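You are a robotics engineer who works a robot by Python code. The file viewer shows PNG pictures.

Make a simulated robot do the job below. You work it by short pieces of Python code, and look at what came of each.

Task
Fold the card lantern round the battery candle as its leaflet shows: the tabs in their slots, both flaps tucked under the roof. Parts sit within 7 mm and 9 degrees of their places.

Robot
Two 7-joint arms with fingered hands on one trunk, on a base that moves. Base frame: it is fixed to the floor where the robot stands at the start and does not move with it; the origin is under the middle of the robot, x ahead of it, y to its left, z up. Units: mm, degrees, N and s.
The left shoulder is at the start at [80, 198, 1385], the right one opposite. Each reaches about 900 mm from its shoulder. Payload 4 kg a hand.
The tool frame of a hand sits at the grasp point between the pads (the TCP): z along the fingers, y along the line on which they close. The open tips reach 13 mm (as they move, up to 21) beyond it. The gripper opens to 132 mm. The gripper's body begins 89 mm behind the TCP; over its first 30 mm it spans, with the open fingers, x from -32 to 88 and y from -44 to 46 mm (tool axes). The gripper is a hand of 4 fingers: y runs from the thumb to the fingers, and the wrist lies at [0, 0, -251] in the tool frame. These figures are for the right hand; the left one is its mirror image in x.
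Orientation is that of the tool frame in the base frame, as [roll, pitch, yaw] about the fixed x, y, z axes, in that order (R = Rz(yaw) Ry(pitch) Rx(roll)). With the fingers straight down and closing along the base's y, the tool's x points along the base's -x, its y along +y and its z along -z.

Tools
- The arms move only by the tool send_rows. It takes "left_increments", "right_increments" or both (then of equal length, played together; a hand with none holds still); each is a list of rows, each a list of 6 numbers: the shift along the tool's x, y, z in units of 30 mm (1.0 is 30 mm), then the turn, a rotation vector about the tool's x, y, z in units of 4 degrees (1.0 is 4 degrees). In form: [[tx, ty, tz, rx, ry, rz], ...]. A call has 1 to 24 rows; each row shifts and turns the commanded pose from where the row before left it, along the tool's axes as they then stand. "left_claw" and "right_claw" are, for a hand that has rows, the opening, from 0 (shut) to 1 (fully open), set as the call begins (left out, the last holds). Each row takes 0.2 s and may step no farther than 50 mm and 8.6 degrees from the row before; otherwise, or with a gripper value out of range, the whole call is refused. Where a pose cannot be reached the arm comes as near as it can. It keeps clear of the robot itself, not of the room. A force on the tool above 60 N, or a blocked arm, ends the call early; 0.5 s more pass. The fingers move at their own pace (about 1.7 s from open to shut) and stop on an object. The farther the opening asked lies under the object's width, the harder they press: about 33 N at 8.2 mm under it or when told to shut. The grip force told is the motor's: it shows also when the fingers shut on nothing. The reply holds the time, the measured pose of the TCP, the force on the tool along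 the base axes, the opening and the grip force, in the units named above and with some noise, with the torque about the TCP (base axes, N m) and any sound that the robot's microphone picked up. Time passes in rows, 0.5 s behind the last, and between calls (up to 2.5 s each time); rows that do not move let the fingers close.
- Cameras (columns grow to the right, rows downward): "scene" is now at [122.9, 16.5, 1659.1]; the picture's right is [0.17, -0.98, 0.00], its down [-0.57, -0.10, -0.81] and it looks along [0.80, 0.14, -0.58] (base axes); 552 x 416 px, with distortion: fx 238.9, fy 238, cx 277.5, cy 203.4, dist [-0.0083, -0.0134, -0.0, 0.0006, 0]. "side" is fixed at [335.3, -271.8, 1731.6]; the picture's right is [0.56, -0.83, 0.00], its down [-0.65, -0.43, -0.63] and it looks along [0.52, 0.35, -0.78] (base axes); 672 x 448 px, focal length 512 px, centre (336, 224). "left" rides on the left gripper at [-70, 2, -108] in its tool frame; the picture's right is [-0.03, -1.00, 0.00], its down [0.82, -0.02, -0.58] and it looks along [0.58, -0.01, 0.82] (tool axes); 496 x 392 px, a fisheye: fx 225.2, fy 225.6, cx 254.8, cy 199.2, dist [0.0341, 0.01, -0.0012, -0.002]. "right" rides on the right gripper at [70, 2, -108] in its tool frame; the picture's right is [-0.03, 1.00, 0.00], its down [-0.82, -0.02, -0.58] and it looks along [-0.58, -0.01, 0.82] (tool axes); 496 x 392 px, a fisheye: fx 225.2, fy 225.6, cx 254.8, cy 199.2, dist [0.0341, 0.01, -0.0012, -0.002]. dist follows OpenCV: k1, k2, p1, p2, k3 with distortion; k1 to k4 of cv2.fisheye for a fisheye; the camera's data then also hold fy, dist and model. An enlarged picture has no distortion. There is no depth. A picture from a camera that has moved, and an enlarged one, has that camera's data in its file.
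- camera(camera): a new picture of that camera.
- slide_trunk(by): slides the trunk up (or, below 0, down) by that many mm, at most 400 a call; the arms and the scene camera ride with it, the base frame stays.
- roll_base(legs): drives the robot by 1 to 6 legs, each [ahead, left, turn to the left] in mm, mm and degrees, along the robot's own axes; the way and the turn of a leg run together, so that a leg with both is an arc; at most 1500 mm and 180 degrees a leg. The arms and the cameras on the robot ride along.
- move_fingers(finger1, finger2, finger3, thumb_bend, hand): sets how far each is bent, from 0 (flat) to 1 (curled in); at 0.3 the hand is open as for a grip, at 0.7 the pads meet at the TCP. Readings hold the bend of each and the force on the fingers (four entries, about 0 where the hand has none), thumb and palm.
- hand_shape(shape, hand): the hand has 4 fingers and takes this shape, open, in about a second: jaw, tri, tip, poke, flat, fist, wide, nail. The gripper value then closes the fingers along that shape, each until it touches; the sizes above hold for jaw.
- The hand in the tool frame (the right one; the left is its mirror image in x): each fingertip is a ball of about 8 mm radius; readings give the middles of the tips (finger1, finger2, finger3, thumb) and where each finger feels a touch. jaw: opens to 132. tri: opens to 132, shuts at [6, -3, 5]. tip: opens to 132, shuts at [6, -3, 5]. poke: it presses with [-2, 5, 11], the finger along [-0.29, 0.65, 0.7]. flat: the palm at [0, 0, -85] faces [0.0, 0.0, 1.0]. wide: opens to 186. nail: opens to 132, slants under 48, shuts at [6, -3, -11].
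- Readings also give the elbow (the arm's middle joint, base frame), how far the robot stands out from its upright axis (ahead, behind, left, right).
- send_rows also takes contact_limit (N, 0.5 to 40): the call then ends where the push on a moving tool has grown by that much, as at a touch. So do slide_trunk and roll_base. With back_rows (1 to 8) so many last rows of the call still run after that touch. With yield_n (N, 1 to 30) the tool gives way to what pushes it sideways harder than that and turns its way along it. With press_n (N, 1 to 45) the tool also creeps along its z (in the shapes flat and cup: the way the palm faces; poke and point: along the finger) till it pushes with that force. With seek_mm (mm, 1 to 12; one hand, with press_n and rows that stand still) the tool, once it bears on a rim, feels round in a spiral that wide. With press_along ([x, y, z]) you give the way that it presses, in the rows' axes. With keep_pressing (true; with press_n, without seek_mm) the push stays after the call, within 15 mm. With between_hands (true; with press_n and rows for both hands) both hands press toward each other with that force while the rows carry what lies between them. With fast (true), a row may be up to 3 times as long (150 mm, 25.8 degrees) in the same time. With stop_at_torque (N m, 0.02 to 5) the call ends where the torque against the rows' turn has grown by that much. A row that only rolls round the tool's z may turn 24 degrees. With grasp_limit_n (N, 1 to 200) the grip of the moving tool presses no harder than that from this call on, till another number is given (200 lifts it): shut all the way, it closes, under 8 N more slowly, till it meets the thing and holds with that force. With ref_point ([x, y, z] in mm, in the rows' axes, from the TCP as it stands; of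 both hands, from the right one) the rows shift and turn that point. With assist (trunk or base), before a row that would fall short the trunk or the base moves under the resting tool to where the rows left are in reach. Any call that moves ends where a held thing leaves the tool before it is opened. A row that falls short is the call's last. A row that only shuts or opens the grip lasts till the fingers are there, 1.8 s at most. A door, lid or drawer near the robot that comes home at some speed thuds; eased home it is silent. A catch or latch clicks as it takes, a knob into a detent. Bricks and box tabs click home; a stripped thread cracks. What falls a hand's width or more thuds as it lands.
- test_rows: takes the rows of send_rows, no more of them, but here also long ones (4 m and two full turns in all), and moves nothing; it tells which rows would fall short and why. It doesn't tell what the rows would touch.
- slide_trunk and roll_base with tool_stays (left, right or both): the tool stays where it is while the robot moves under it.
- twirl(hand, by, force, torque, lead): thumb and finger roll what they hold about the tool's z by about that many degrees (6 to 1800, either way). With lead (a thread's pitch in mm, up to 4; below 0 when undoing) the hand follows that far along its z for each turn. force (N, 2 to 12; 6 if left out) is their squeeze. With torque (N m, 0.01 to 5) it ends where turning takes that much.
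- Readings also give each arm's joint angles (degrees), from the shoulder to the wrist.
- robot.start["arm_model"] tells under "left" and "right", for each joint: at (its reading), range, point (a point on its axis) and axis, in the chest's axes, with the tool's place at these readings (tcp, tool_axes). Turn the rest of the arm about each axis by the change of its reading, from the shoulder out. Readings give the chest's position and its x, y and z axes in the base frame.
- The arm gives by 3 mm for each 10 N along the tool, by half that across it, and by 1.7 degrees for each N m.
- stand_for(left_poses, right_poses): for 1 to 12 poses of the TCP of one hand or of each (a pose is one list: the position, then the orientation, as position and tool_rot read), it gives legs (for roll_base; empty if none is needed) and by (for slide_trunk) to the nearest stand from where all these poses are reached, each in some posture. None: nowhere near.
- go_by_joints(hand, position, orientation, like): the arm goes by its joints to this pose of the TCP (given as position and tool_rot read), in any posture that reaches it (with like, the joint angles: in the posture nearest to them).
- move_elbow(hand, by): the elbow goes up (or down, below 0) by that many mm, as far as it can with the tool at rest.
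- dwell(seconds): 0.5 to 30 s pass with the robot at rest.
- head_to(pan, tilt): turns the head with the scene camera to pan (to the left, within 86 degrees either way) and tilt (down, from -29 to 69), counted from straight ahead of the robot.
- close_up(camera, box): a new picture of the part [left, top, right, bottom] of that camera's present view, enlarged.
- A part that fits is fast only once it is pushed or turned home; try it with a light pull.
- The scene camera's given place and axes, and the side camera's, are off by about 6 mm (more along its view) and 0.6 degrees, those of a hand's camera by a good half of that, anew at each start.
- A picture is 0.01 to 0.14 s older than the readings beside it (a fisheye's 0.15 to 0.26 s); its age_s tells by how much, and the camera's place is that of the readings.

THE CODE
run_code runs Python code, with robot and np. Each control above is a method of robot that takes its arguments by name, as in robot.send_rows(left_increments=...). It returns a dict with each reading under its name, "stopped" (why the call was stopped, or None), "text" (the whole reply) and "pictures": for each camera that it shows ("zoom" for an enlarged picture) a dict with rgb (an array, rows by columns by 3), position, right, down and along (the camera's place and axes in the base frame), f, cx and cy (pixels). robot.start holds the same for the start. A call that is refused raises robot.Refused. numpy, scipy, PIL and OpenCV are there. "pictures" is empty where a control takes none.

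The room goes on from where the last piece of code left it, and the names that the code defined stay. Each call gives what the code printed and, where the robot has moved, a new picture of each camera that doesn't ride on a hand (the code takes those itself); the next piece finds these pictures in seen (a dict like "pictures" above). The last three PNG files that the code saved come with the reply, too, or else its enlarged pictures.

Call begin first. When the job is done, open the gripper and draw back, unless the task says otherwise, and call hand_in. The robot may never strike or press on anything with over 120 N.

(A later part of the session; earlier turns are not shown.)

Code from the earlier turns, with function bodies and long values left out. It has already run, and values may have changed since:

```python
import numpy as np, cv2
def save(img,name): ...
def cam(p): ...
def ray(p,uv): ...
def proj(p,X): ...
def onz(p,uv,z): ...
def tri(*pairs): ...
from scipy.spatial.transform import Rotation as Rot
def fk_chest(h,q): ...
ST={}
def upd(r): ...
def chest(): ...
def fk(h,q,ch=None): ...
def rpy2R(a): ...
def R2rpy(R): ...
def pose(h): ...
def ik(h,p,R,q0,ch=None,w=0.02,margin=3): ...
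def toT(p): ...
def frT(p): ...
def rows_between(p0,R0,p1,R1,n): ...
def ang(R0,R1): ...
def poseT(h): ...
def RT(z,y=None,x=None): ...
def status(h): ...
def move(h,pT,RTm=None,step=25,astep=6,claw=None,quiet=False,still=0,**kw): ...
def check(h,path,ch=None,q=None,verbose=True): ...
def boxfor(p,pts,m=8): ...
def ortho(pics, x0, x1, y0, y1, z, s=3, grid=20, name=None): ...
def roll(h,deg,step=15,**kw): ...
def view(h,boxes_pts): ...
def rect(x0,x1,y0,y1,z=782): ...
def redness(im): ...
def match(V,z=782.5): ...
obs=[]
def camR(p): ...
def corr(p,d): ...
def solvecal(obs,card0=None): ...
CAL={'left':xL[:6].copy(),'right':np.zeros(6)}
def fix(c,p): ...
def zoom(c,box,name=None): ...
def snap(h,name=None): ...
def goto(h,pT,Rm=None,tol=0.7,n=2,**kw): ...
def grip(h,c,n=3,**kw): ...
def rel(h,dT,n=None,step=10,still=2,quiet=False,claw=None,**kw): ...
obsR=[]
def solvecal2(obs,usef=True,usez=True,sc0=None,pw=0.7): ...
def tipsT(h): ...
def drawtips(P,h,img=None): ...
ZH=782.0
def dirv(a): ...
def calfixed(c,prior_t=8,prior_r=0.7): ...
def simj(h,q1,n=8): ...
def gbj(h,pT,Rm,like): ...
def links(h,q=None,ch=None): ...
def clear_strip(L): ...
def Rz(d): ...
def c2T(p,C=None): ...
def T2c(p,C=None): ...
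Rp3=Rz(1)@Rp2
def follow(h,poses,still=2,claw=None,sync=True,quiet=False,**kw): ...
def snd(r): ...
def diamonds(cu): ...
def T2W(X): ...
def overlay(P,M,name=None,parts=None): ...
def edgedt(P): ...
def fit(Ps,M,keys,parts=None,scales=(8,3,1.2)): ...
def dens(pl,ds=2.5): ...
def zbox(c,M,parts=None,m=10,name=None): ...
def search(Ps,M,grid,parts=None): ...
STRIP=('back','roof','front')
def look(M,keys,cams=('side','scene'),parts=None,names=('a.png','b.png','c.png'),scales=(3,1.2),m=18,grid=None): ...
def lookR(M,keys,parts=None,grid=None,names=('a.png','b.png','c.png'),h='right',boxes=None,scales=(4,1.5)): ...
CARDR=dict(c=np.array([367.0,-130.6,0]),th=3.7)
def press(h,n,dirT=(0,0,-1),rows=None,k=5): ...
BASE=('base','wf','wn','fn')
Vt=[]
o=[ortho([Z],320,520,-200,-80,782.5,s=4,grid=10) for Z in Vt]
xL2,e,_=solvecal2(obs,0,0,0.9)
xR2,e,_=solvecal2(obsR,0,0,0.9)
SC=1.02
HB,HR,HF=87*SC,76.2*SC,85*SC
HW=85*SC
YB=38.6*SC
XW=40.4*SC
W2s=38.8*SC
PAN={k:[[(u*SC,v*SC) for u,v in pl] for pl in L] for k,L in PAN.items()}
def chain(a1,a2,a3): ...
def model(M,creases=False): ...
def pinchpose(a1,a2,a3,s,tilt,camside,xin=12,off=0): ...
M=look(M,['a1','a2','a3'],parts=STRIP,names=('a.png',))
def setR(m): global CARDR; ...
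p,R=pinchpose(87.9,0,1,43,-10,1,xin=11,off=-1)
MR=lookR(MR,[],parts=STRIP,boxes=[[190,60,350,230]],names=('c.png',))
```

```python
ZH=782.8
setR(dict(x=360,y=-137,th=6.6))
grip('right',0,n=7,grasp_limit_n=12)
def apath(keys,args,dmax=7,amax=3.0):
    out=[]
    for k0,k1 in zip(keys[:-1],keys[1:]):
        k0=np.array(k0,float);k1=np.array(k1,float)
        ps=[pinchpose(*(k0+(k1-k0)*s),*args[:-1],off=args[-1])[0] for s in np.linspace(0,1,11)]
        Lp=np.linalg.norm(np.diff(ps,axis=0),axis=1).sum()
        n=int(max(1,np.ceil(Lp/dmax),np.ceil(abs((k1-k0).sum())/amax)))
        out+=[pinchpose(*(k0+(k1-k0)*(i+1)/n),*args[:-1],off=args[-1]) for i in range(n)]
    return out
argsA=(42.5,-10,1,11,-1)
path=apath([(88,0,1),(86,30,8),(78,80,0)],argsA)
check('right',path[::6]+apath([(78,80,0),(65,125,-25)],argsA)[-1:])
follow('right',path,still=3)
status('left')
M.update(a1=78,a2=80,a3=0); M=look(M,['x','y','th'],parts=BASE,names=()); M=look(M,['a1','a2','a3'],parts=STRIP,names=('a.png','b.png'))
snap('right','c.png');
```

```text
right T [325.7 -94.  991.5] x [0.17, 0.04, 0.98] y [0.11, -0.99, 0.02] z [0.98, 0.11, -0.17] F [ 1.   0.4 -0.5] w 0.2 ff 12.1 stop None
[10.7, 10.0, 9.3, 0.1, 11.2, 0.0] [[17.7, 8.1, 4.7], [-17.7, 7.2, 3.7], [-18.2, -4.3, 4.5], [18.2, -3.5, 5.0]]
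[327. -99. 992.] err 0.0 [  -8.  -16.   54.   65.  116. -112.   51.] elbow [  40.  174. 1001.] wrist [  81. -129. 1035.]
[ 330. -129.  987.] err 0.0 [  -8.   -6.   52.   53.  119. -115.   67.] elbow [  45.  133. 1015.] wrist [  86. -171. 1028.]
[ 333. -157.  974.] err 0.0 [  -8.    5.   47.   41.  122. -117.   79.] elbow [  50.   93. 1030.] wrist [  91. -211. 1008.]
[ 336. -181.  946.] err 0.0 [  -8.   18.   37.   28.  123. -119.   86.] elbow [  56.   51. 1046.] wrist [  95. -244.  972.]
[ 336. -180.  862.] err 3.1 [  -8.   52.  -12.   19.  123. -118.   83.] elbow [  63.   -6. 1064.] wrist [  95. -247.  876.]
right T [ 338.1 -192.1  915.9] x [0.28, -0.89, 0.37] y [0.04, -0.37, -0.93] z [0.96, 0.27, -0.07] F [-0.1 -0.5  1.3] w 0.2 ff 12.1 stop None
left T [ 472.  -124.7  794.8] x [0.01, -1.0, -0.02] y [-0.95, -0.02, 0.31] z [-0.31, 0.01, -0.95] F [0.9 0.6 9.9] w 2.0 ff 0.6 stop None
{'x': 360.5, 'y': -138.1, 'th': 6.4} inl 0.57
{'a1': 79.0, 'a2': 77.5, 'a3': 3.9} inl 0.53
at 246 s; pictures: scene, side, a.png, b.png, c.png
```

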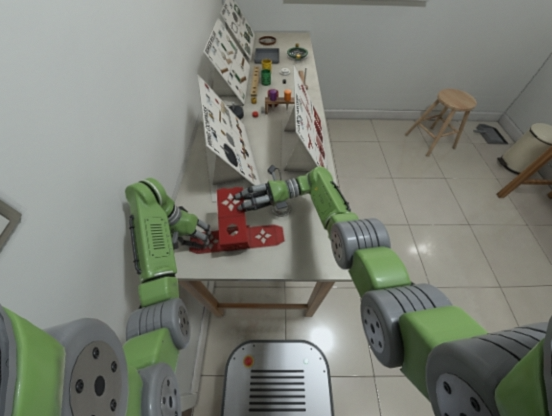

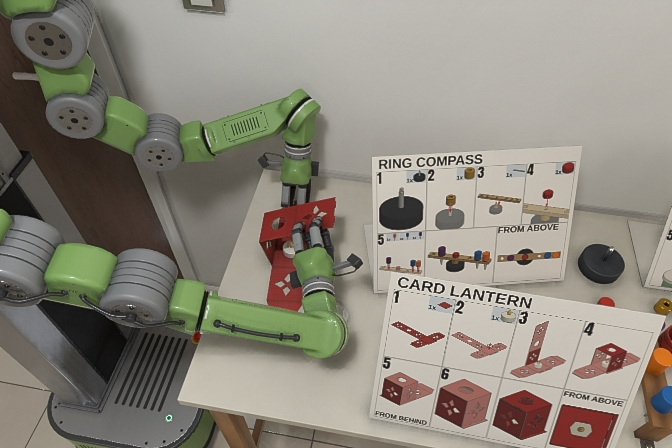

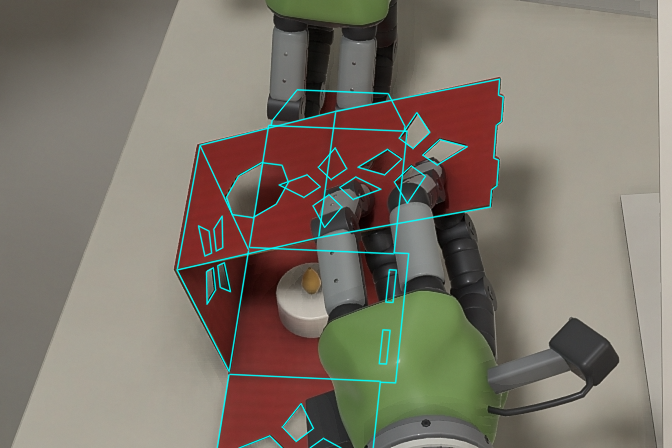

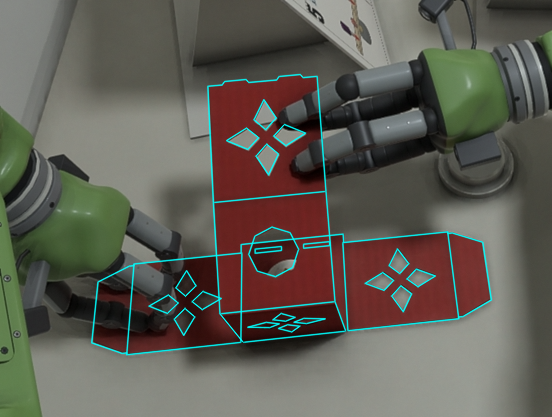

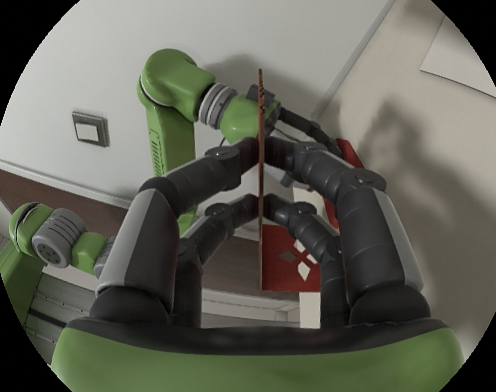

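```python
path=apath([(78,80,0),(70,105,-12),(64,126,-25)],argsA,dmax=5)
follow('right',path,still=3); print(ST['right_joint angles'],toT(ST['chest position']))
status('left')
M.update(a1=64,a2=126,a3=-25); M=look(M,['x','y','th'],parts=BASE,names=()); M=look(M,['a1','a2','a3'],parts=STRIP,names=('a.png','b.png'))
snap('right','c.png');
```

```text
right T [ 335.7 -177.6  863. ] x [0.28, -0.93, 0.25] y [0.02, -0.25, -0.97] z [0.96, 0.27, -0.05] F [ 0.5 -0.4  0.8] w 0.2 ff 11.8 stop None
[-7.6, 44.8, 5.5, 7.9, 122.9, -118.0, 82.8] [ 225.1  338.  1264.1]
left T [ 471.9 -124.6  794.8] x [0.01, -1.0, -0.02] y [-0.95, -0.02, 0.31] z [-0.31, 0.01, -0.95] F [-0.1 -1.5  7.5] w 1.9 ff 0.8 stop None
{'x': 360.6, 'y': -138.1, 'th': 6.4} inl 0.54
{'a1': 63.7, 'a2': 123.3, 'a3': -18.4} inl 0.44
at 250 s; pictures: scene, side, a.png, b.png, c.png
```

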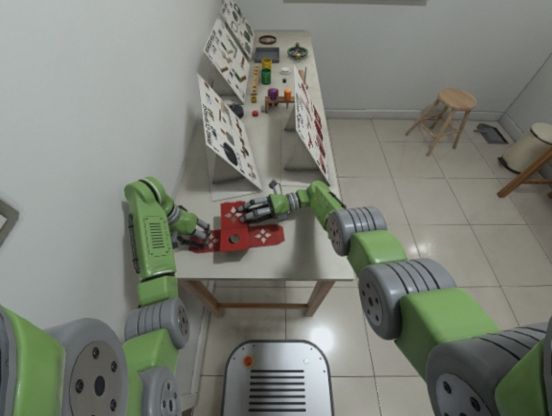

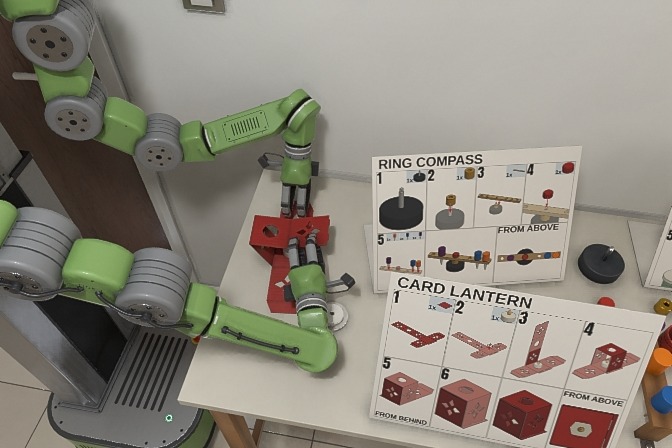

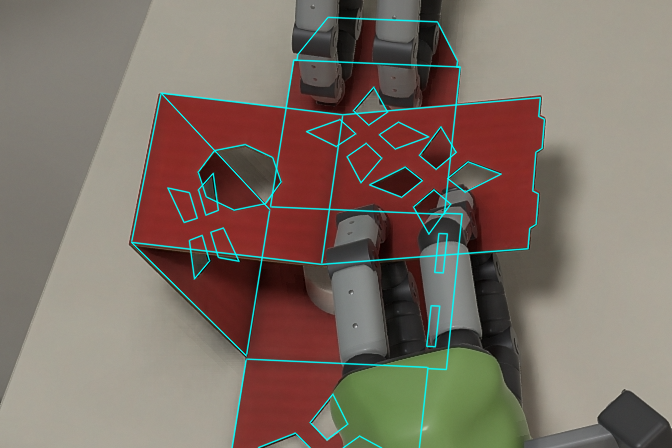

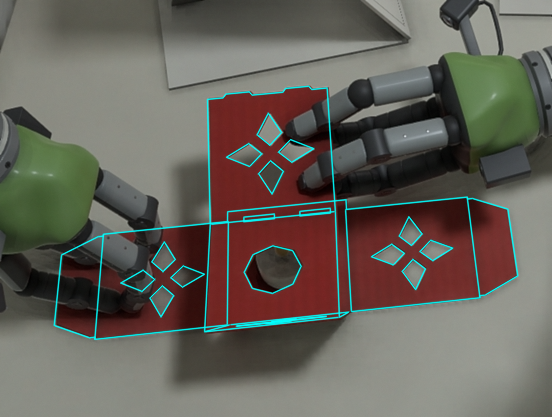

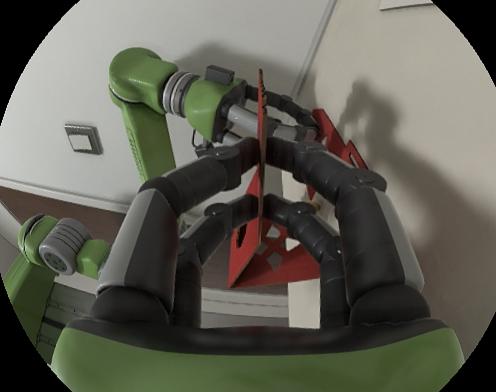

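```python
follow('right',apath([(64,126,-25),(62,131,-28)],argsA,dmax=3),still=2)
follow('right',apath([(62,131,-28),(72,108,-14),(86,85,-3)],argsA,dmax=5),still=1)
grip('right',0.3,n=6)
M.update(a1=86,a2=85,a3=-3); M=look(M,['a1','a2','a3'],parts=STRIP,names=('a.png','b.png'),grid={'a1':[-6,-3,0,3],'a2':[-6,-3,0,3,6],'a3':[-8,0,8]})
snap('right','c.png');
```

```text
>> right hand out of reach, approached as far as the arm can: row 1 (row 1: the arm is stretched; short by 3.0 mm and 0.0 degrees)
right T [ 335.9 -179.7  860.2] x [0.28, -0.93, 0.25] y [0.03, -0.26, -0.97] z [0.96, 0.28, -0.05] F [ 1.4 -0.3  1.5] w 0.2 ff 11.7 stop None
  >> right hand out of reach, approached as far as the arm can: row 9 (row 9: the arm is stretched; short by 5.0 mm and 0.0 degrees)
right T [ 338.9 -195.8  883.4] x [0.29, -0.93, 0.23] y [0.03, -0.23, -0.97] z [0.96, 0.28, -0.04] F [ 0.  -0.2 -0.1] w 0.2 ff 11.9 stop None
right T [ 339.  -195.5  883.4] x [0.29, -0.93, 0.23] y [0.03, -0.23, -0.97] z [0.96, 0.29, -0.04] F [ 0.2 -0.2  0. ] w 39.6 ff 0.1 stop None
[0.0, 0.0, 0.0, 0.1, 0.0, 0.0] [[18.1, 27.9, 5.6], [-17.5, 27.1, 4.2], [-17.9, -27.5, 5.3], [17.7, -28.4, 4.1]]
{'a1': 82.4, 'a2': 91.8, 'a3': -5.8} inl 0.47
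at 255 s; pictures: scene, side, a.png, b.png, c.png
```

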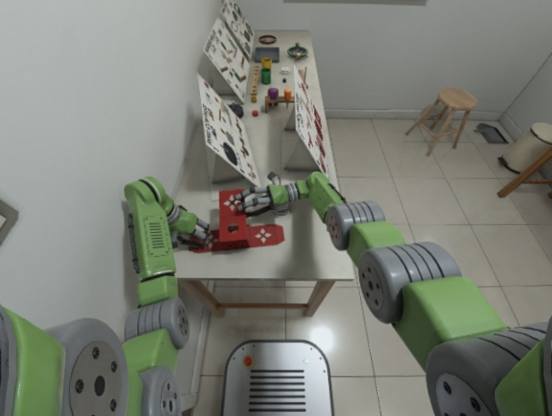

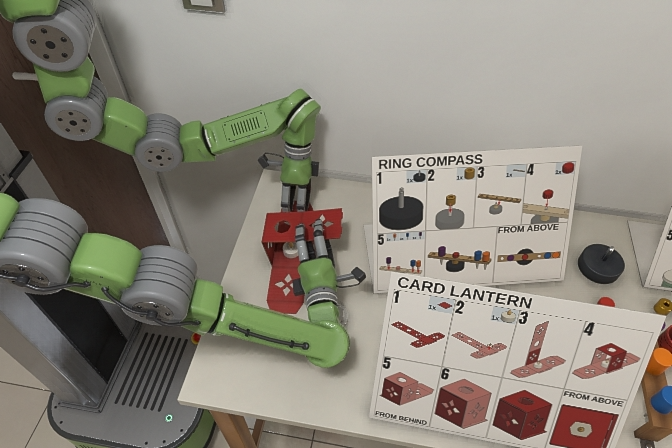

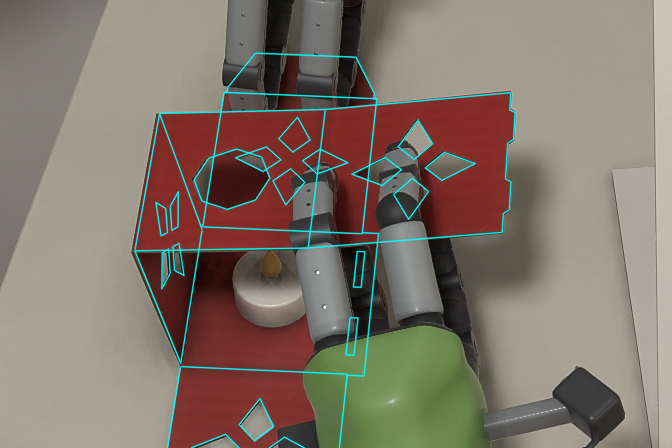

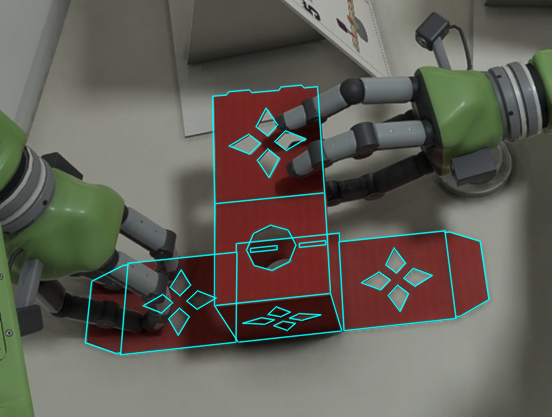

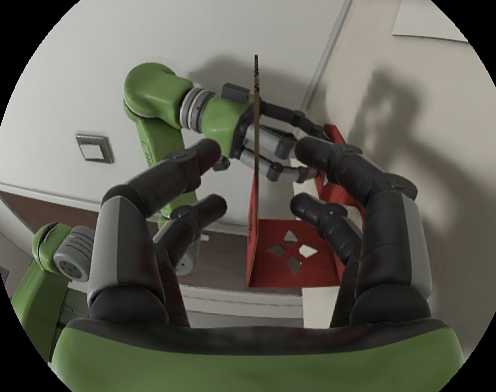

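```python
cur=(82.4,91.8,-5.8)
p,R=poseT('right'); rel('right',-42*R[:,2]+np.array([0,12,0]),quiet=True,still=0)
r=roll('right',-180) if (R[:,2]@np.array([1,0,0]))>0 and False else None
p0,R0=poseT('right')
# sign of the roll that carries the camera over the top
xm=(R0@Rot.from_euler('z',90,degrees=True).as_matrix())[:,0]; sg=1 if xm[2]>0 else -1; print(sg,xm)
argsB=(54,12,-1,9,-1)
check('right',[(p0,R0@Rz(sg*a)) for a in (0,60,120,180)]+[pinchpose(*k,*argsB) for k in [cur,(80,75,60),(75,65,122),(88,80,90),(90,90,90)]])
```

```text
-1 [ 0.  -0.2 -1. ]
[ 297. -197.  886.] err 0.0 [  -3.   50.   -7.   22.  127. -126.   95.] elbow [  42.   -8. 1058.] wrist [  57. -269.  897.]
[ 297. -197.  886.] err 0.1 [  -3.   51.  -10.   25.  127. -126.   36.] elbow [  42.   -6. 1055.] wrist [  57. -269.  897.]
[ 297. -197.  886.] err 0.1 [  -3.   52.  -11.   26.  127. -126.  -24.] elbow [  42.   -6. 1055.] wrist [  57. -269.  897.]
[ 297. -197.  886.] err 0.1 [  -3.   52.  -12.   26.  127. -126.  -84.] elbow [  42.   -6. 1055.] wrist [  57. -269.  897.]
[ 339. -219.  890.] err 0.0 [ -8.  26.  -5.  59. 123. -93. -85.] elbow [ 50.  95. 970.] wrist [  89. -196.  880.]
[ 337. -201.  873.] err 0.0 [ -8.  20.   1.  65. 112. -94. -30.] elbow [ 48. 113. 962.] wrist [  87. -186.  903.]
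[ 330. -146.  865.] err 0.0 [  -8.   12.    8.   70.  112. -106.   25.] elbow [ 45. 135. 955.] wrist [  85. -167.  917.]
[ 335. -186.  835.] err 0.0 [  -8.   25.    1.   54.  111. -102.   10.] elbow [ 51.  88. 976.] wrist [  89. -203.  886.]
[ 334. -180.  818.] err 0.0 [  -8.   28.   -1.   48.  111. -104.   18.] elbow [ 52.  75. 983.] wrist [  90. -208.  870.]
at 256 s; pictures: scene, side
```

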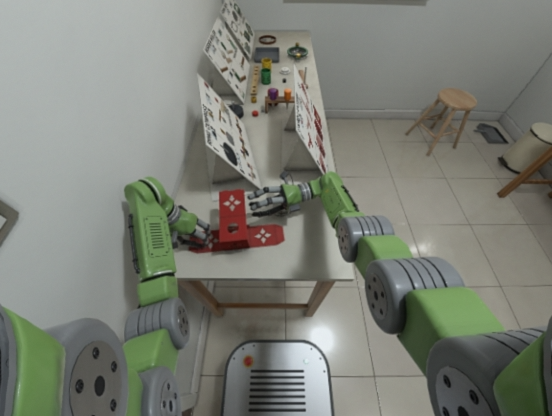

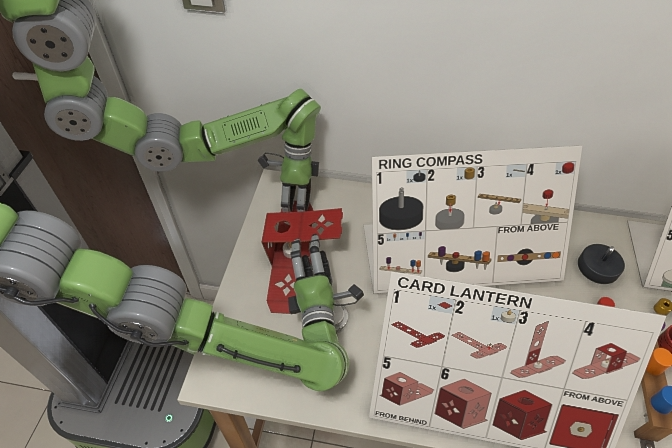

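```python
pB,RB=pinchpose(*cur,54,12,-1,xin=-30,off=-1)
move('right',pB+[0,4,4],RB@Rz(180),astep=4,quiet=True)
r=roll('right',-180,step=12)
goto('right',pB,RB,claw=0.22)
MR.update(x=360,y=-137,th=6.6,a1=cur[0],a2=cur[1],a3=cur[2])
MR=lookR(MR,['a1','a2','a3'],parts=STRIP,boxes=[[150,60,350,300]],names=('a.png',)); snap('right','b.png');
```

```text
right T [ 301.4 -219.4  895.1] x [0.1, 0.97, -0.2] y [-0.02, 0.2, 0.98] z [0.99, -0.1, 0.04] F [-0.9  0.1  0.4] w 39.7 ff 0.1 stop None
[-3.1, 22.6, -1.1, 59.4, 124.0, -98.7, -81.0]
right T [ 300.  -223.   890.7] x [0.1, 0.98, -0.2] y [-0.02, 0.2, 0.98] z [0.99, -0.1, 0.04] F [-0.4 -0.9 -0.2] w 29.7 ff 0.1 stop None
{'a1': 81.2, 'a2': 91.7, 'a3': -4.4} inl 0.33
at 264 s; pictures: scene, side, a.png, b.png
```

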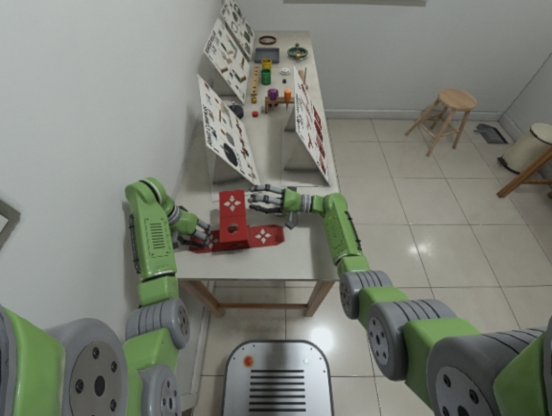

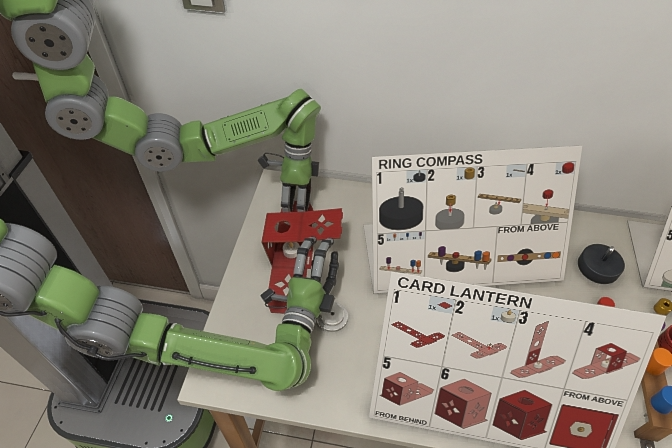

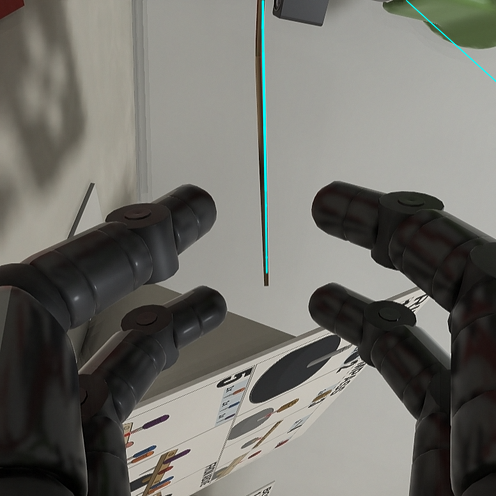

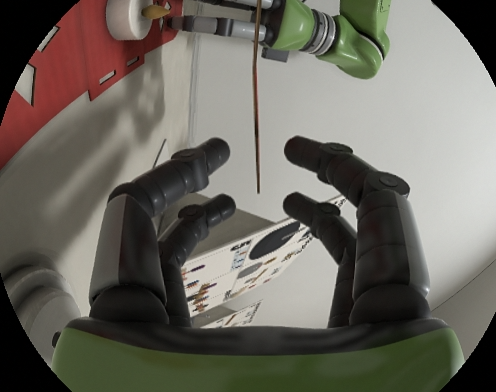

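```python
p,R=pinchpose(*cur,*argsB[:-1],off=-1)
goto('right',p,R,step=8)
grip('right',0,n=7,grasp_limit_n=12)
M.update(a1=cur[0],a2=cur[1],a3=cur[2]); M=look(M,['x','y','th'],parts=BASE,names=()); M=look(M,['a1','a2','a3'],parts=STRIP,names=('a.png','b.png'))
def tip_on_front(M):
    h=chain(M['a1'],M['a2'],M['a3']); A=M['a1']+M['a2']+M['a3']; C=dict(c=np.array([M['x'],M['y'],0]),th=M['th'])
    for t in tipsT('right'):
        q=T2c(t,C)-h[2]; print('from edge %.1f s %.1f n %.1f'%(q[0]+W2s,q@dirv(A),q@dirv(A+90)))
tip_on_front({**M,'x':360,'y':-137})
print([l for l in robot.dwell(seconds=0.5)['text'].split('\n') if 'touch' in l])
```

```text
right T [ 339.7 -218.   891. ] x [0.1, 0.98, -0.2] y [-0.02, 0.2, 0.98] z [0.99, -0.09, 0.04] F [ 0.6 -0.1  0.6] w 29.7 ff 0.0 stop None
right T [ 339.6 -218.   891. ] x [0.1, 0.98, -0.2] y [-0.02, 0.2, 0.98] z [0.99, -0.09, 0.04] F [ 0.8 -0.7  0.1] w 0.1 ff 11.9 stop None
[11.3, 10.8, 9.8, 0.0, 12.5, 0.1] [[18.5, 6.4, 4.4], [-18.2, 5.2, 5.1], [-17.0, -8.1, 4.9], [18.9, -6.0, 4.7]]
{'x': 360.2, 'y': -138.0, 'th': 6.3} inl 0.53
{'a1': 82.4, 'a2': 88.9, 'a3': -0.0} inl 0.50
from edge 18.5 s 35.8 n -5.9
from edge 11.6 s 71.8 n -6.6
from edge 11.6 s 71.3 n 6.8
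from edge 18.8 s 36.1 n 6.5
['left_touch: [-, -, [22.3, -1.6, 10.9], [-15.3, -4.8, 12.2]]', 'right_touch: [[18.8, 1.3, 4.4], [-17.5, 0.1, 4.8], [-18.4, -2.3, 5.6], [17.7, -1.5, 4.9]]']
at 270 s; pictures: scene, side, a.png, b.png
```

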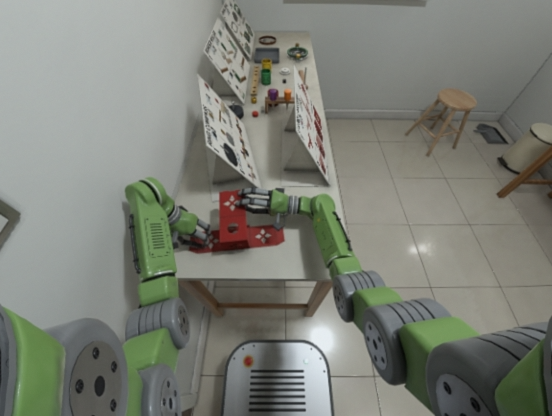

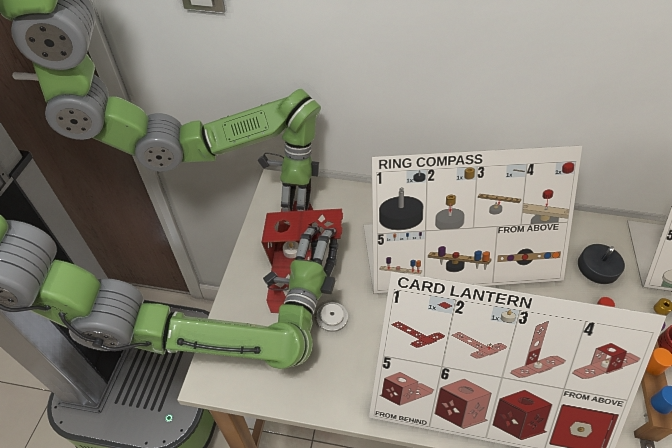

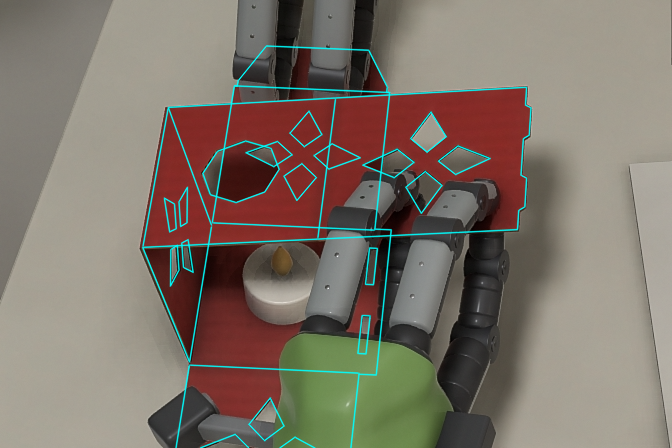

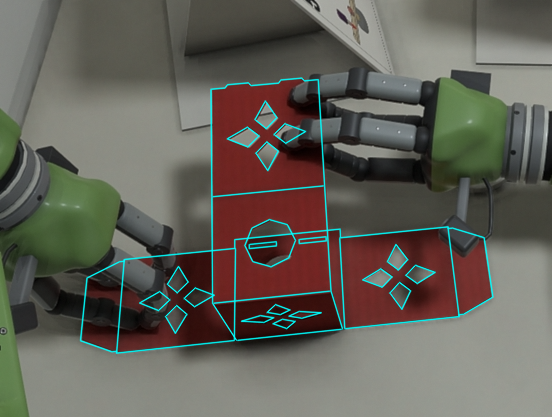

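```python
follow('right',apath([cur,(82,74,55),(81,70,100)],argsB,dmax=5),still=3)
M.update(a1=81,a2=70,a3=100); M=look(M,['a1','a2','a3'],parts=STRIP,names=('a.png',))
snap('right','b.png'); print(ST['right_finger forces'])
follow('right',apath([(81,70,100),(80,68,120)],argsB,dmax=3,amax=2),still=3)
M.update(a1=80,a2=68,a3=120); M=look(M,['a1','a2','a3'],parts=STRIP,names=())
snap('right','c.png'); print(ST['right_finger forces']); status('left')
```

```text
right T [ 333.5 -174.7  857.7] x [0.17, 0.35, 0.92] y [0.11, -0.94, 0.33] z [0.98, 0.04, -0.19] F [ 0.8  0.1 -0.3] w 0.1 ff 12.1 stop None
{'a1': 82.3, 'a2': 70.9, 'a3': 105.4} inl 0.23
[11.1, 11.0, 9.7, 0.1, 12.6, 0.0]
right T [ 332.  -154.5  856.6] x [0.2, 0.06, 0.98] y [0.12, -0.99, 0.04] z [0.97, 0.11, -0.2] F [1.6 1.3 0.6] w 0.1 ff 12.4 stop None
{'a1': 80.4, 'a2': 70.2, 'a3': 118.8} inl 0.24
[11.3, 10.9, 9.9, 0.0, 12.3, 0.1]
left T [ 470.8 -124.6  794.5] x [0.01, -1.0, -0.02] y [-0.95, -0.02, 0.31] z [-0.31, 0.02, -0.95] F [-0.5  0.3  8.6] w 2.4 ff 1.1 stop None
at 279 s; pictures: scene, side, a.png, b.png, c.png
```

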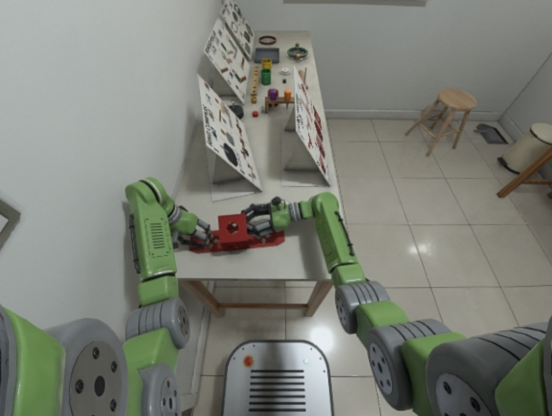

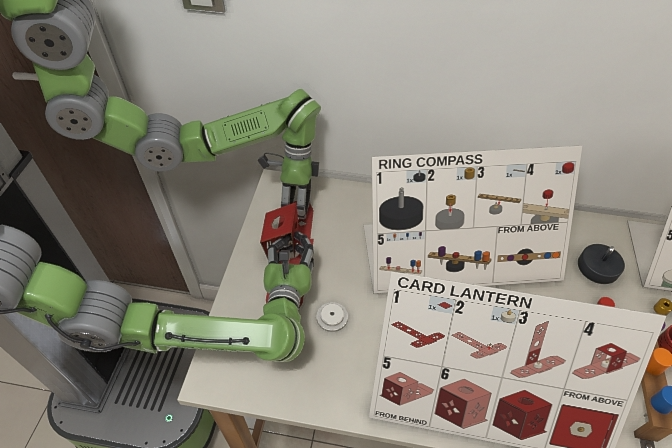

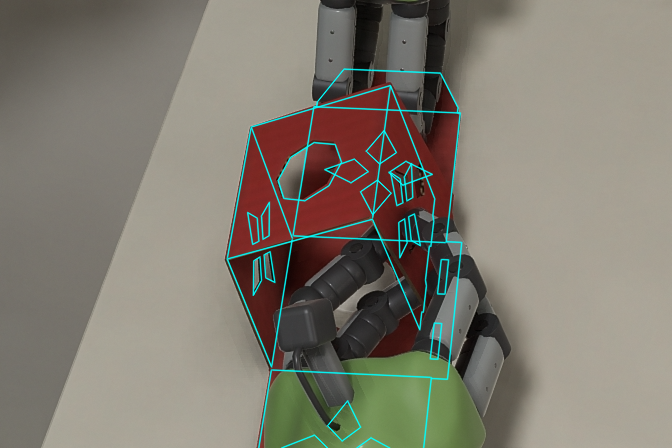

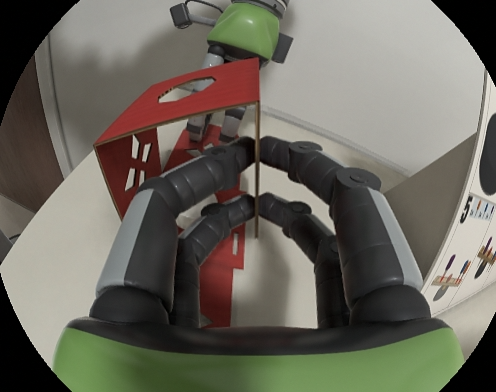

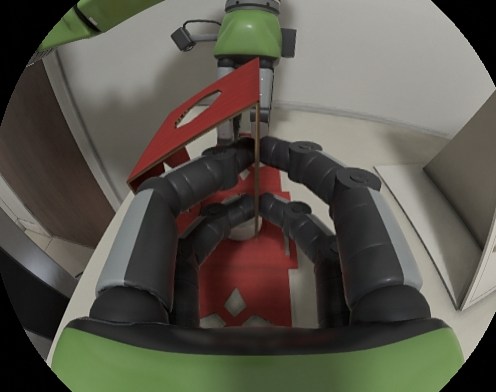

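```python
pF,RF=pinchpose(90,90,90,*argsB[:-1],off=-1)
p0,R0=poseT('right')
way=[pF+[0,0,35],pF+[0,0,11]]
move('right',way[0],RF,step=4,quiet=True)
move('right',way[1],RF,step=4,still=4)
MR.update(a1=90.5,a2=81.5,a3=98)
snap('right','a.png'); Z=zoom('right',[215,150,305,270],'b.png'); overlay(Z,MR,'c.png');
```

```text
right T [ 333.7 -178.6  828.3] x [0.21, 0.02, 0.98] y [0.11, -0.99, -0.0] z [0.97, 0.11, -0.21] F [ 1.2  0.8 -0.4] w 0.1 ff 11.3 stop None
at 283 s; pictures: scene, side, a.png, b.png, c.png
```

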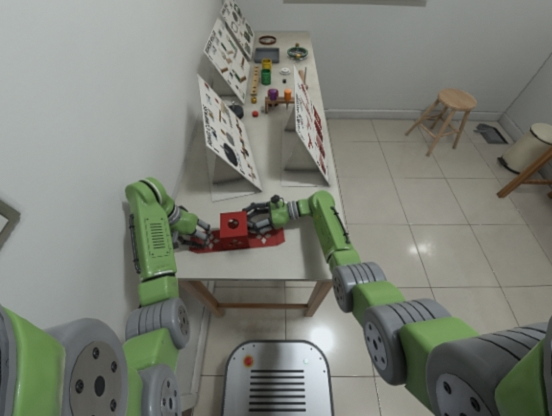

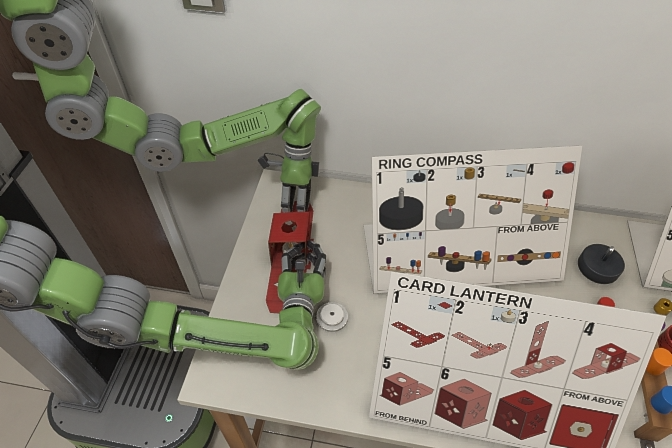

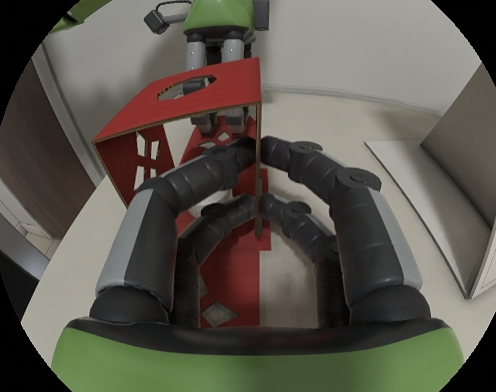

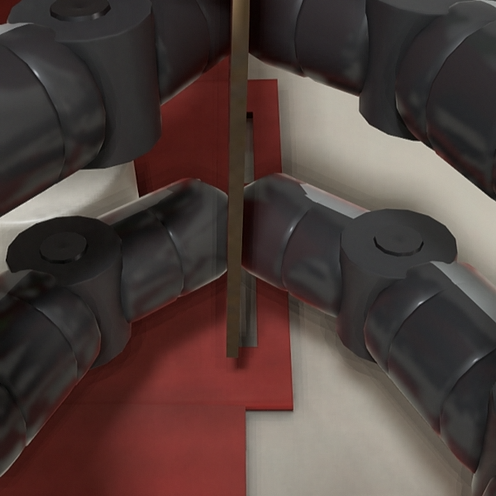

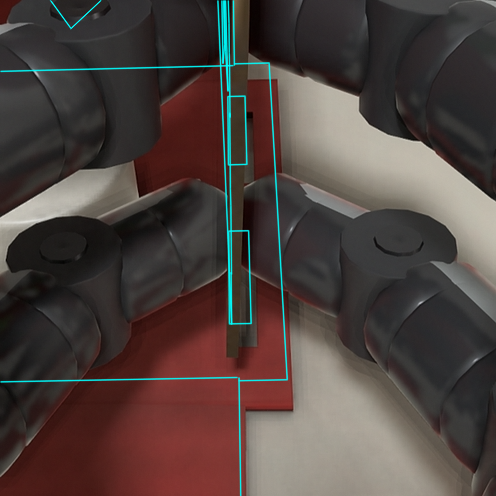

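```python
M.update(a1=90,a2=82,a3=98); M=look(M,['x','y','th'],parts=BASE,names=()); M=look(M,['a1','a2','a3'],parts=STRIP,names=('a.png',))
zoom('left',[60,80,240,260],'b.png')
Ry=poseT('right')[1][:,1]
rel('right',2.6*Ry+np.array([0,0,-4]),step=1.5,still=4)
Z=zoom('right',[215,150,305,270],'c.png')
```

```text
{'x': 359.4, 'y': -137.5, 'th': 6.0} inl 0.51
{'a1': 92.3, 'a2': 82.2, 'a3': 97.2} inl 0.27
right T [ 333.9 -181.8  824.1] x [0.21, 0.02, 0.98] y [0.11, -0.99, -0.0] z [0.97, 0.11, -0.21] F [1.9 0.3 0.2] w 0.1 ff 11.8 stop None
at 285 s; pictures: scene, side, a.png, b.png, c.png
```

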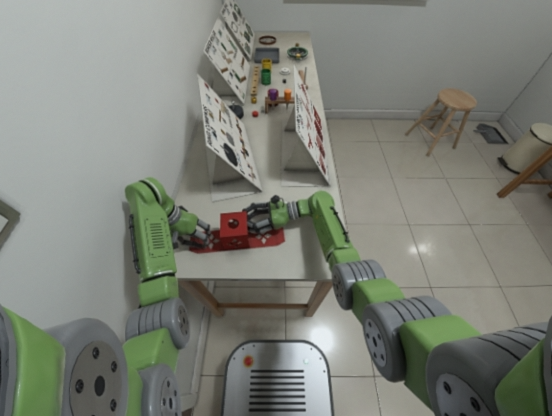

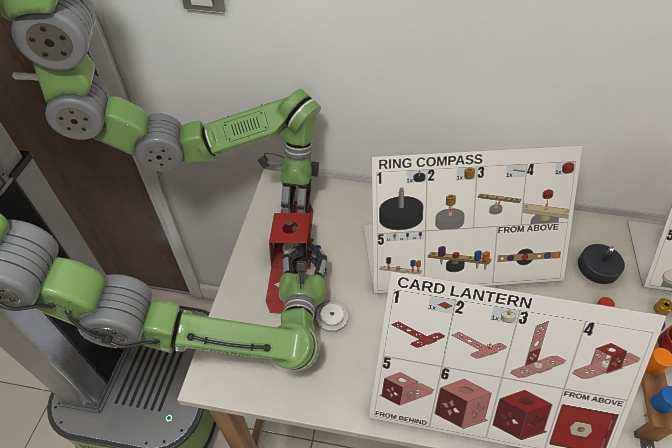

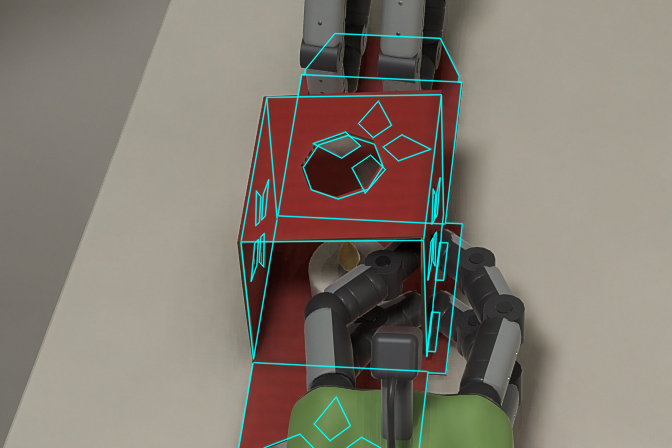

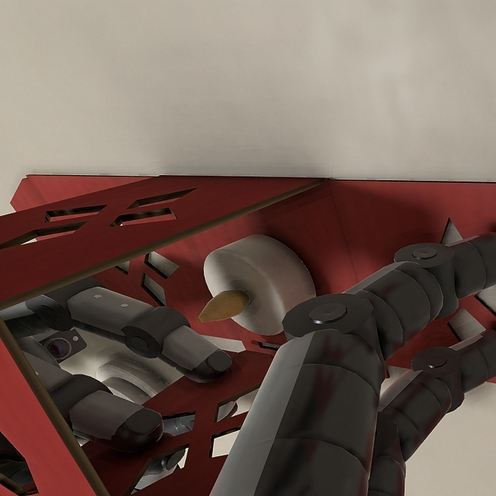

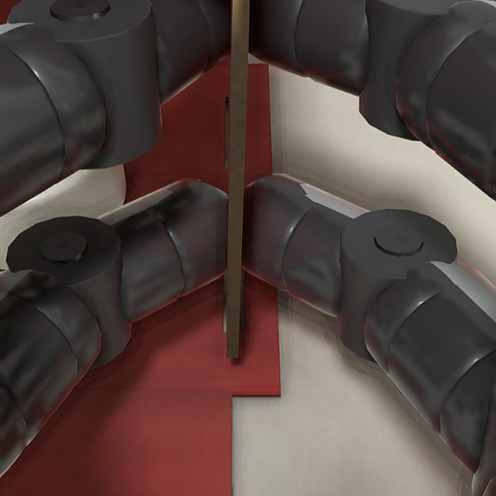

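```python
r=rel('right',[0,0,-4],step=1,still=3,contact_limit=3); snd(r)
zoom('right',[215,150,305,270],'a.png')
r=rel('right',[0,0,-6],step=0.75,still=2,contact_limit=4); snd(r); print(r['text'][-400:])
zoom('right',[215,150,305,270],'b.png'); zoom('side',[255,195,335,290],'c.png');
```

```text
right T [ 334.1 -181.9  819.6] x [0.21, 0.02, 0.98] y [0.11, -0.99, -0.0] z [0.97, 0.11, -0.21] F [ 2.4  0.7 -0.1] w 0.1 ff 12.5 stop None
right T [ 333.8 -182.   817.4] x [0.21, 0.02, 0.98] y [0.11, -0.99, -0.0] z [0.97, 0.11, -0.21] F [ 2.8 -0.2  0.1] w 0.1 ff 12.1 stop stopped in row 8 (right hand): the force on the tool changed by as much as was asked; the commanded pose now lies on the row's line, as far along as the tool got
  >> heard: click, click
8.5, 581.5, -66.2]
stands out: [604.0, 275.0, 382.0, 275.0]
chest position: [522.0, 575.7, 1267.0]
chest axes: [[0.4087, -0.9127, -0.0015], [0.9127, 0.4087, -0.0001], [0.0007, -0.0013, 1.0]]
head pan, tilt: [0.1, 55.1]
heard: click, click
stopped in row 8 (right hand): the force on the tool changed by as much as was asked; the commanded pose now lies on the row's line, as far along as the tool got
at 288 s; pictures: scene, side, a.png, b.png, c.png
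```

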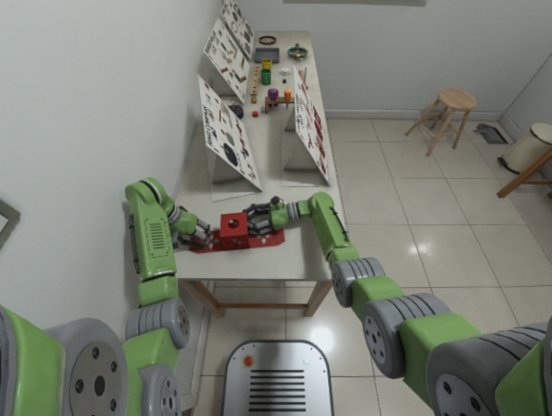

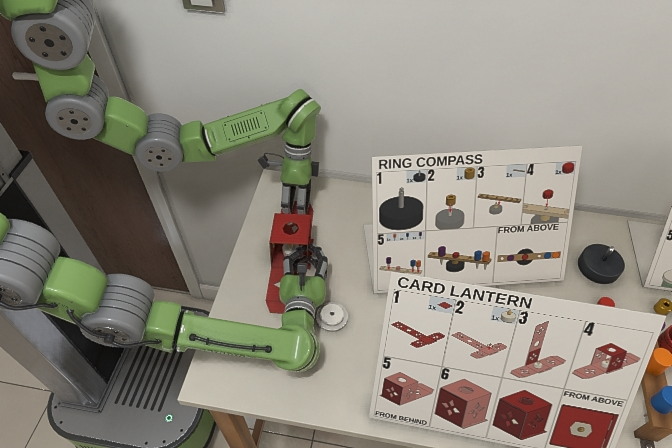

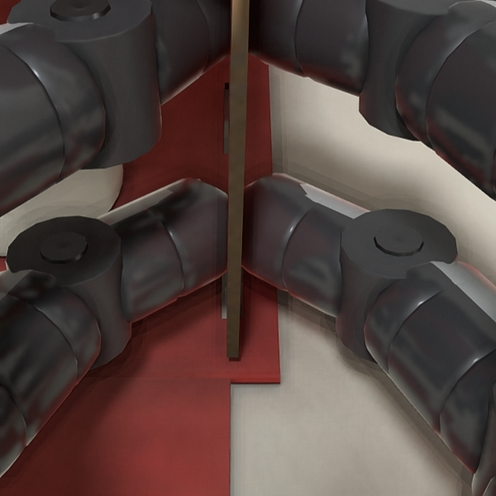

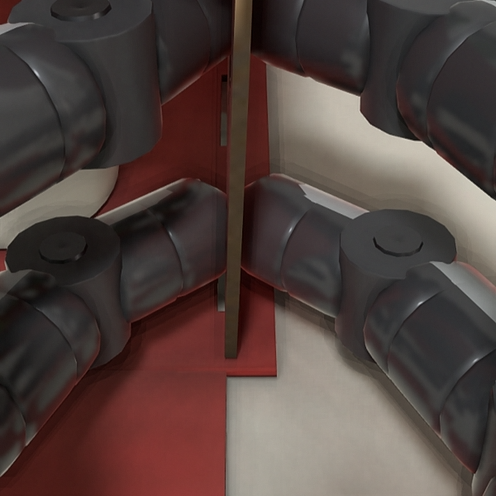

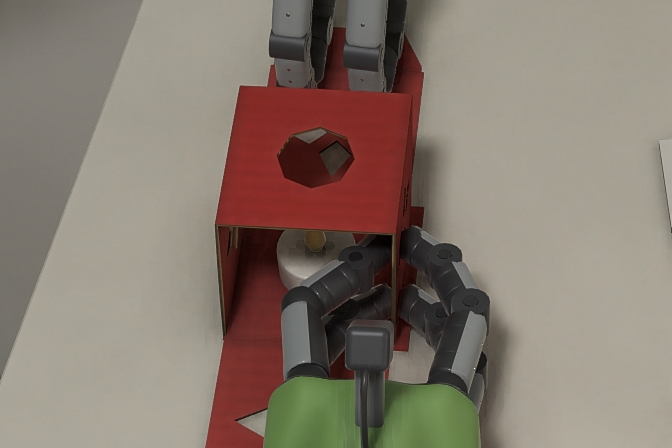

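```python
r=grip('right',0.09,n=5); snd(r)
R=poseT('right')[1]
r=rel('right',-50*R[:,2],step=5,still=1); snd(r)
r=rel('right',[0,30,25],step=8,claw=0.9,still=5)
M.update(a1=90,a2=90,a3=90); M=look(M,['x','y','th'],parts=BASE,names=()); M=look(M,['a1','a2','a3'],parts=STRIP,names=('a.png',))
MR.update(a1=90,a2=90,a3=90)
Z=zbox('right',MR,('base','back','roof','front','wf'),10,'b.png')
MR=fit([Z],MR,['x','y','th'],('base','wf','wn'),(8,3,1.5)); MR=fit([Z],MR,['a1','a2','a3'],STRIP,(4,1.5)); overlay(Z,MR,'c.png');
```

```text
right T [ 333.6 -181.8  816.9] x [0.21, 0.02, 0.98] y [0.11, -0.99, -0.0] z [0.97, 0.11, -0.21] F [-0.5  0.1 -0.5] w 11.5 ff 0.0 stop None
[0.1, 0.0, 0.0, 0.1, 0.0, 0.0] [[18.7, 14.6, 5.2], [-17.6, 13.7, 5.7], [-17.4, -14.3, 5.7], [19.3, -15.0, 5.0]]
right T [ 285.  -187.4  827.4] x [0.21, 0.02, 0.98] y [0.11, -0.99, -0.0] z [0.97, 0.11, -0.21] F [-0.1 -0.3 -0.4] w 11.5 ff 0.1 stop None
right T [ 286.7 -157.5  853.2] x [0.21, 0.02, 0.98] y [0.11, -0.99, -0.0] z [0.97, 0.11, -0.21] F [-0.1 -0.5  1.1] w 118.8 ff 0.0 stop None
{'x': 359.5, 'y': -137.5, 'th': 5.9} inl 0.45
{'a1': 93.4, 'a2': 87.1, 'a3': 91.9} inl 0.25
{'x': 355.0, 'y': -137.2, 'th': 5.8} inl 0.44
{'a1': 94.3, 'a2': 86.6, 'a3': 93.7} inl 0.41
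at 295 s; pictures: scene, side, a.png, b.png, c.png
```

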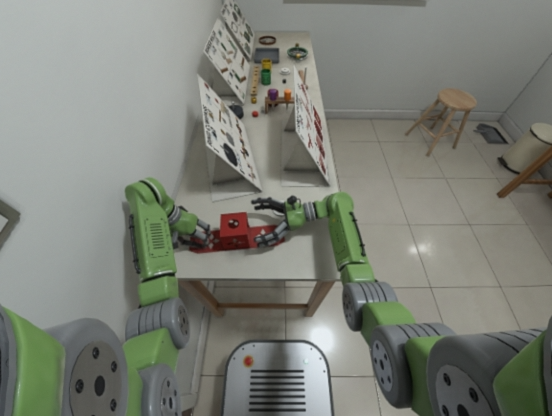

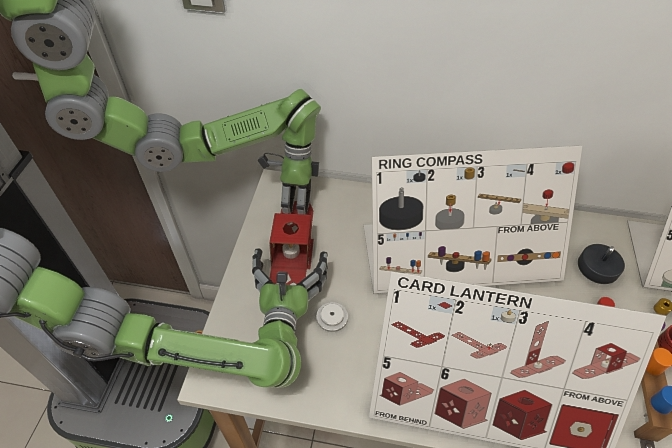

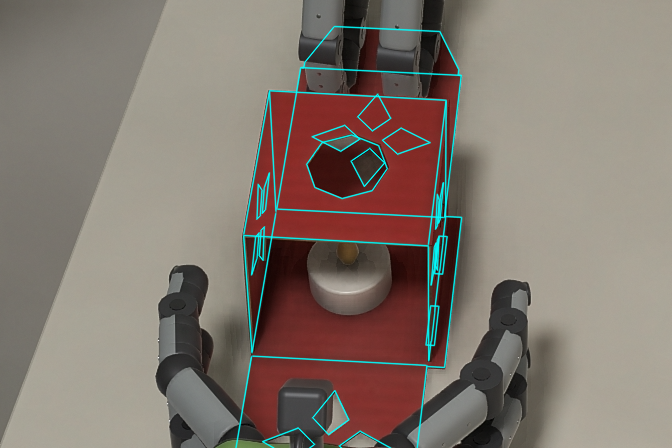

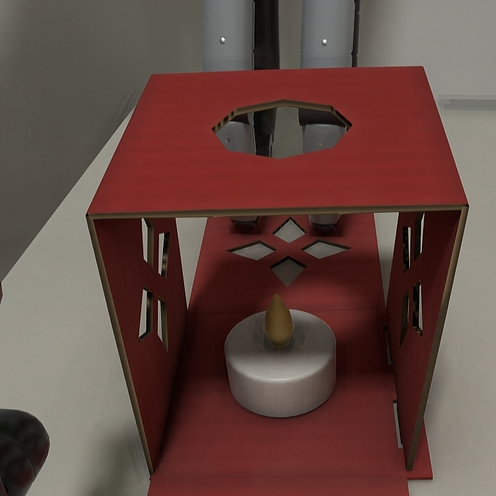

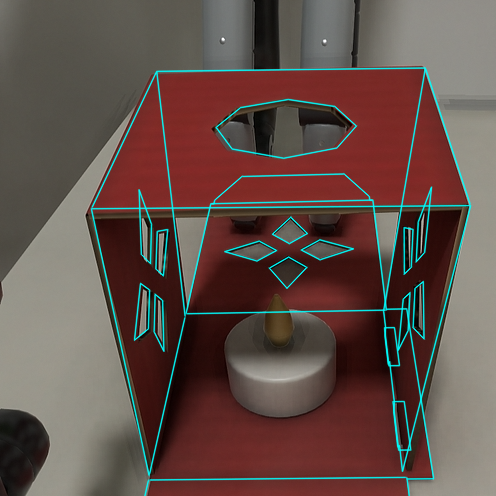

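```python
p,R=poseT('right')
move('right',[200,-130,890],R,step=15,quiet=True)
move('right',[110,-100,900],RT([np.cos(np.radians(12)),0,-np.sin(np.radians(12))],x=[0,0,1]),step=20,claw=0.02,still=1); print(ST['right_joint angles'])
r=rel('left',[0,0,10],step=3,still=0,quiet=True); snd(r)
move('left',[490,-125,930],Rp3,step=15,quiet=True)
move('left',[420,-130,940],RT([0,0,-1],x=[0,-1,0]),quiet=True)
M=look(M,['x','y','th'],parts=BASE,names=()); M=look(M,['a1','a2','a3'],parts=STRIP,names=('a.png',))
Rg=Rz(5.9)@RT([0,0,-1],x=[1,0,0])
move('left',[361,-141,925],Rg,claw=0.85,still=5); print(ST['left_joint angles'])
ML=dict(M)
Z=zbox('left',ML,('base','back','roof','front','wf','wn'),10,'b.png')
ML=fit([Z],ML,['x','y','th'],('base','wf','wn'),(8,3,1.5)); ML=fit([Z],ML,['a1','a2','a3'],STRIP,(4,1.5)); overlay(Z,ML,'c.png');
```

```text
right T [ 111.4 -101.4  900.1] x [0.21, -0.0, 0.98] y [-0.01, -1.0, -0.0] z [0.98, -0.01, -0.21] F [0.4 0.5 0.9] w 89.9 ff 0.0 stop None
[24.0, -4.5, 28.6, 71.2, 143.1, -152.6, 64.4]
{'x': 360.4, 'y': -137.2, 'th': 6.0} inl 0.75
{'a1': 93.4, 'a2': 87.1, 'a3': 92.1} inl 0.28
left T [ 360.7 -140.9  924.7] x [1.0, 0.1, 0.01] y [0.1, -1.0, -0.01] z [0.01, 0.01, -1.0] F [-0.2 -0.   0.4] w 111.5 ff 0.0 stop None
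[-8.8, -17.1, 82.7, 52.4, 104.3, 165.1, 119.1]
{'x': 358.6, 'y': -136.5, 'th': 5.7} inl 0.53
{'a1': 93.5, 'a2': 84.2, 'a3': 78.6} inl 0.46
at 309 s; pictures: scene, side, a.png, b.png, c.png
```

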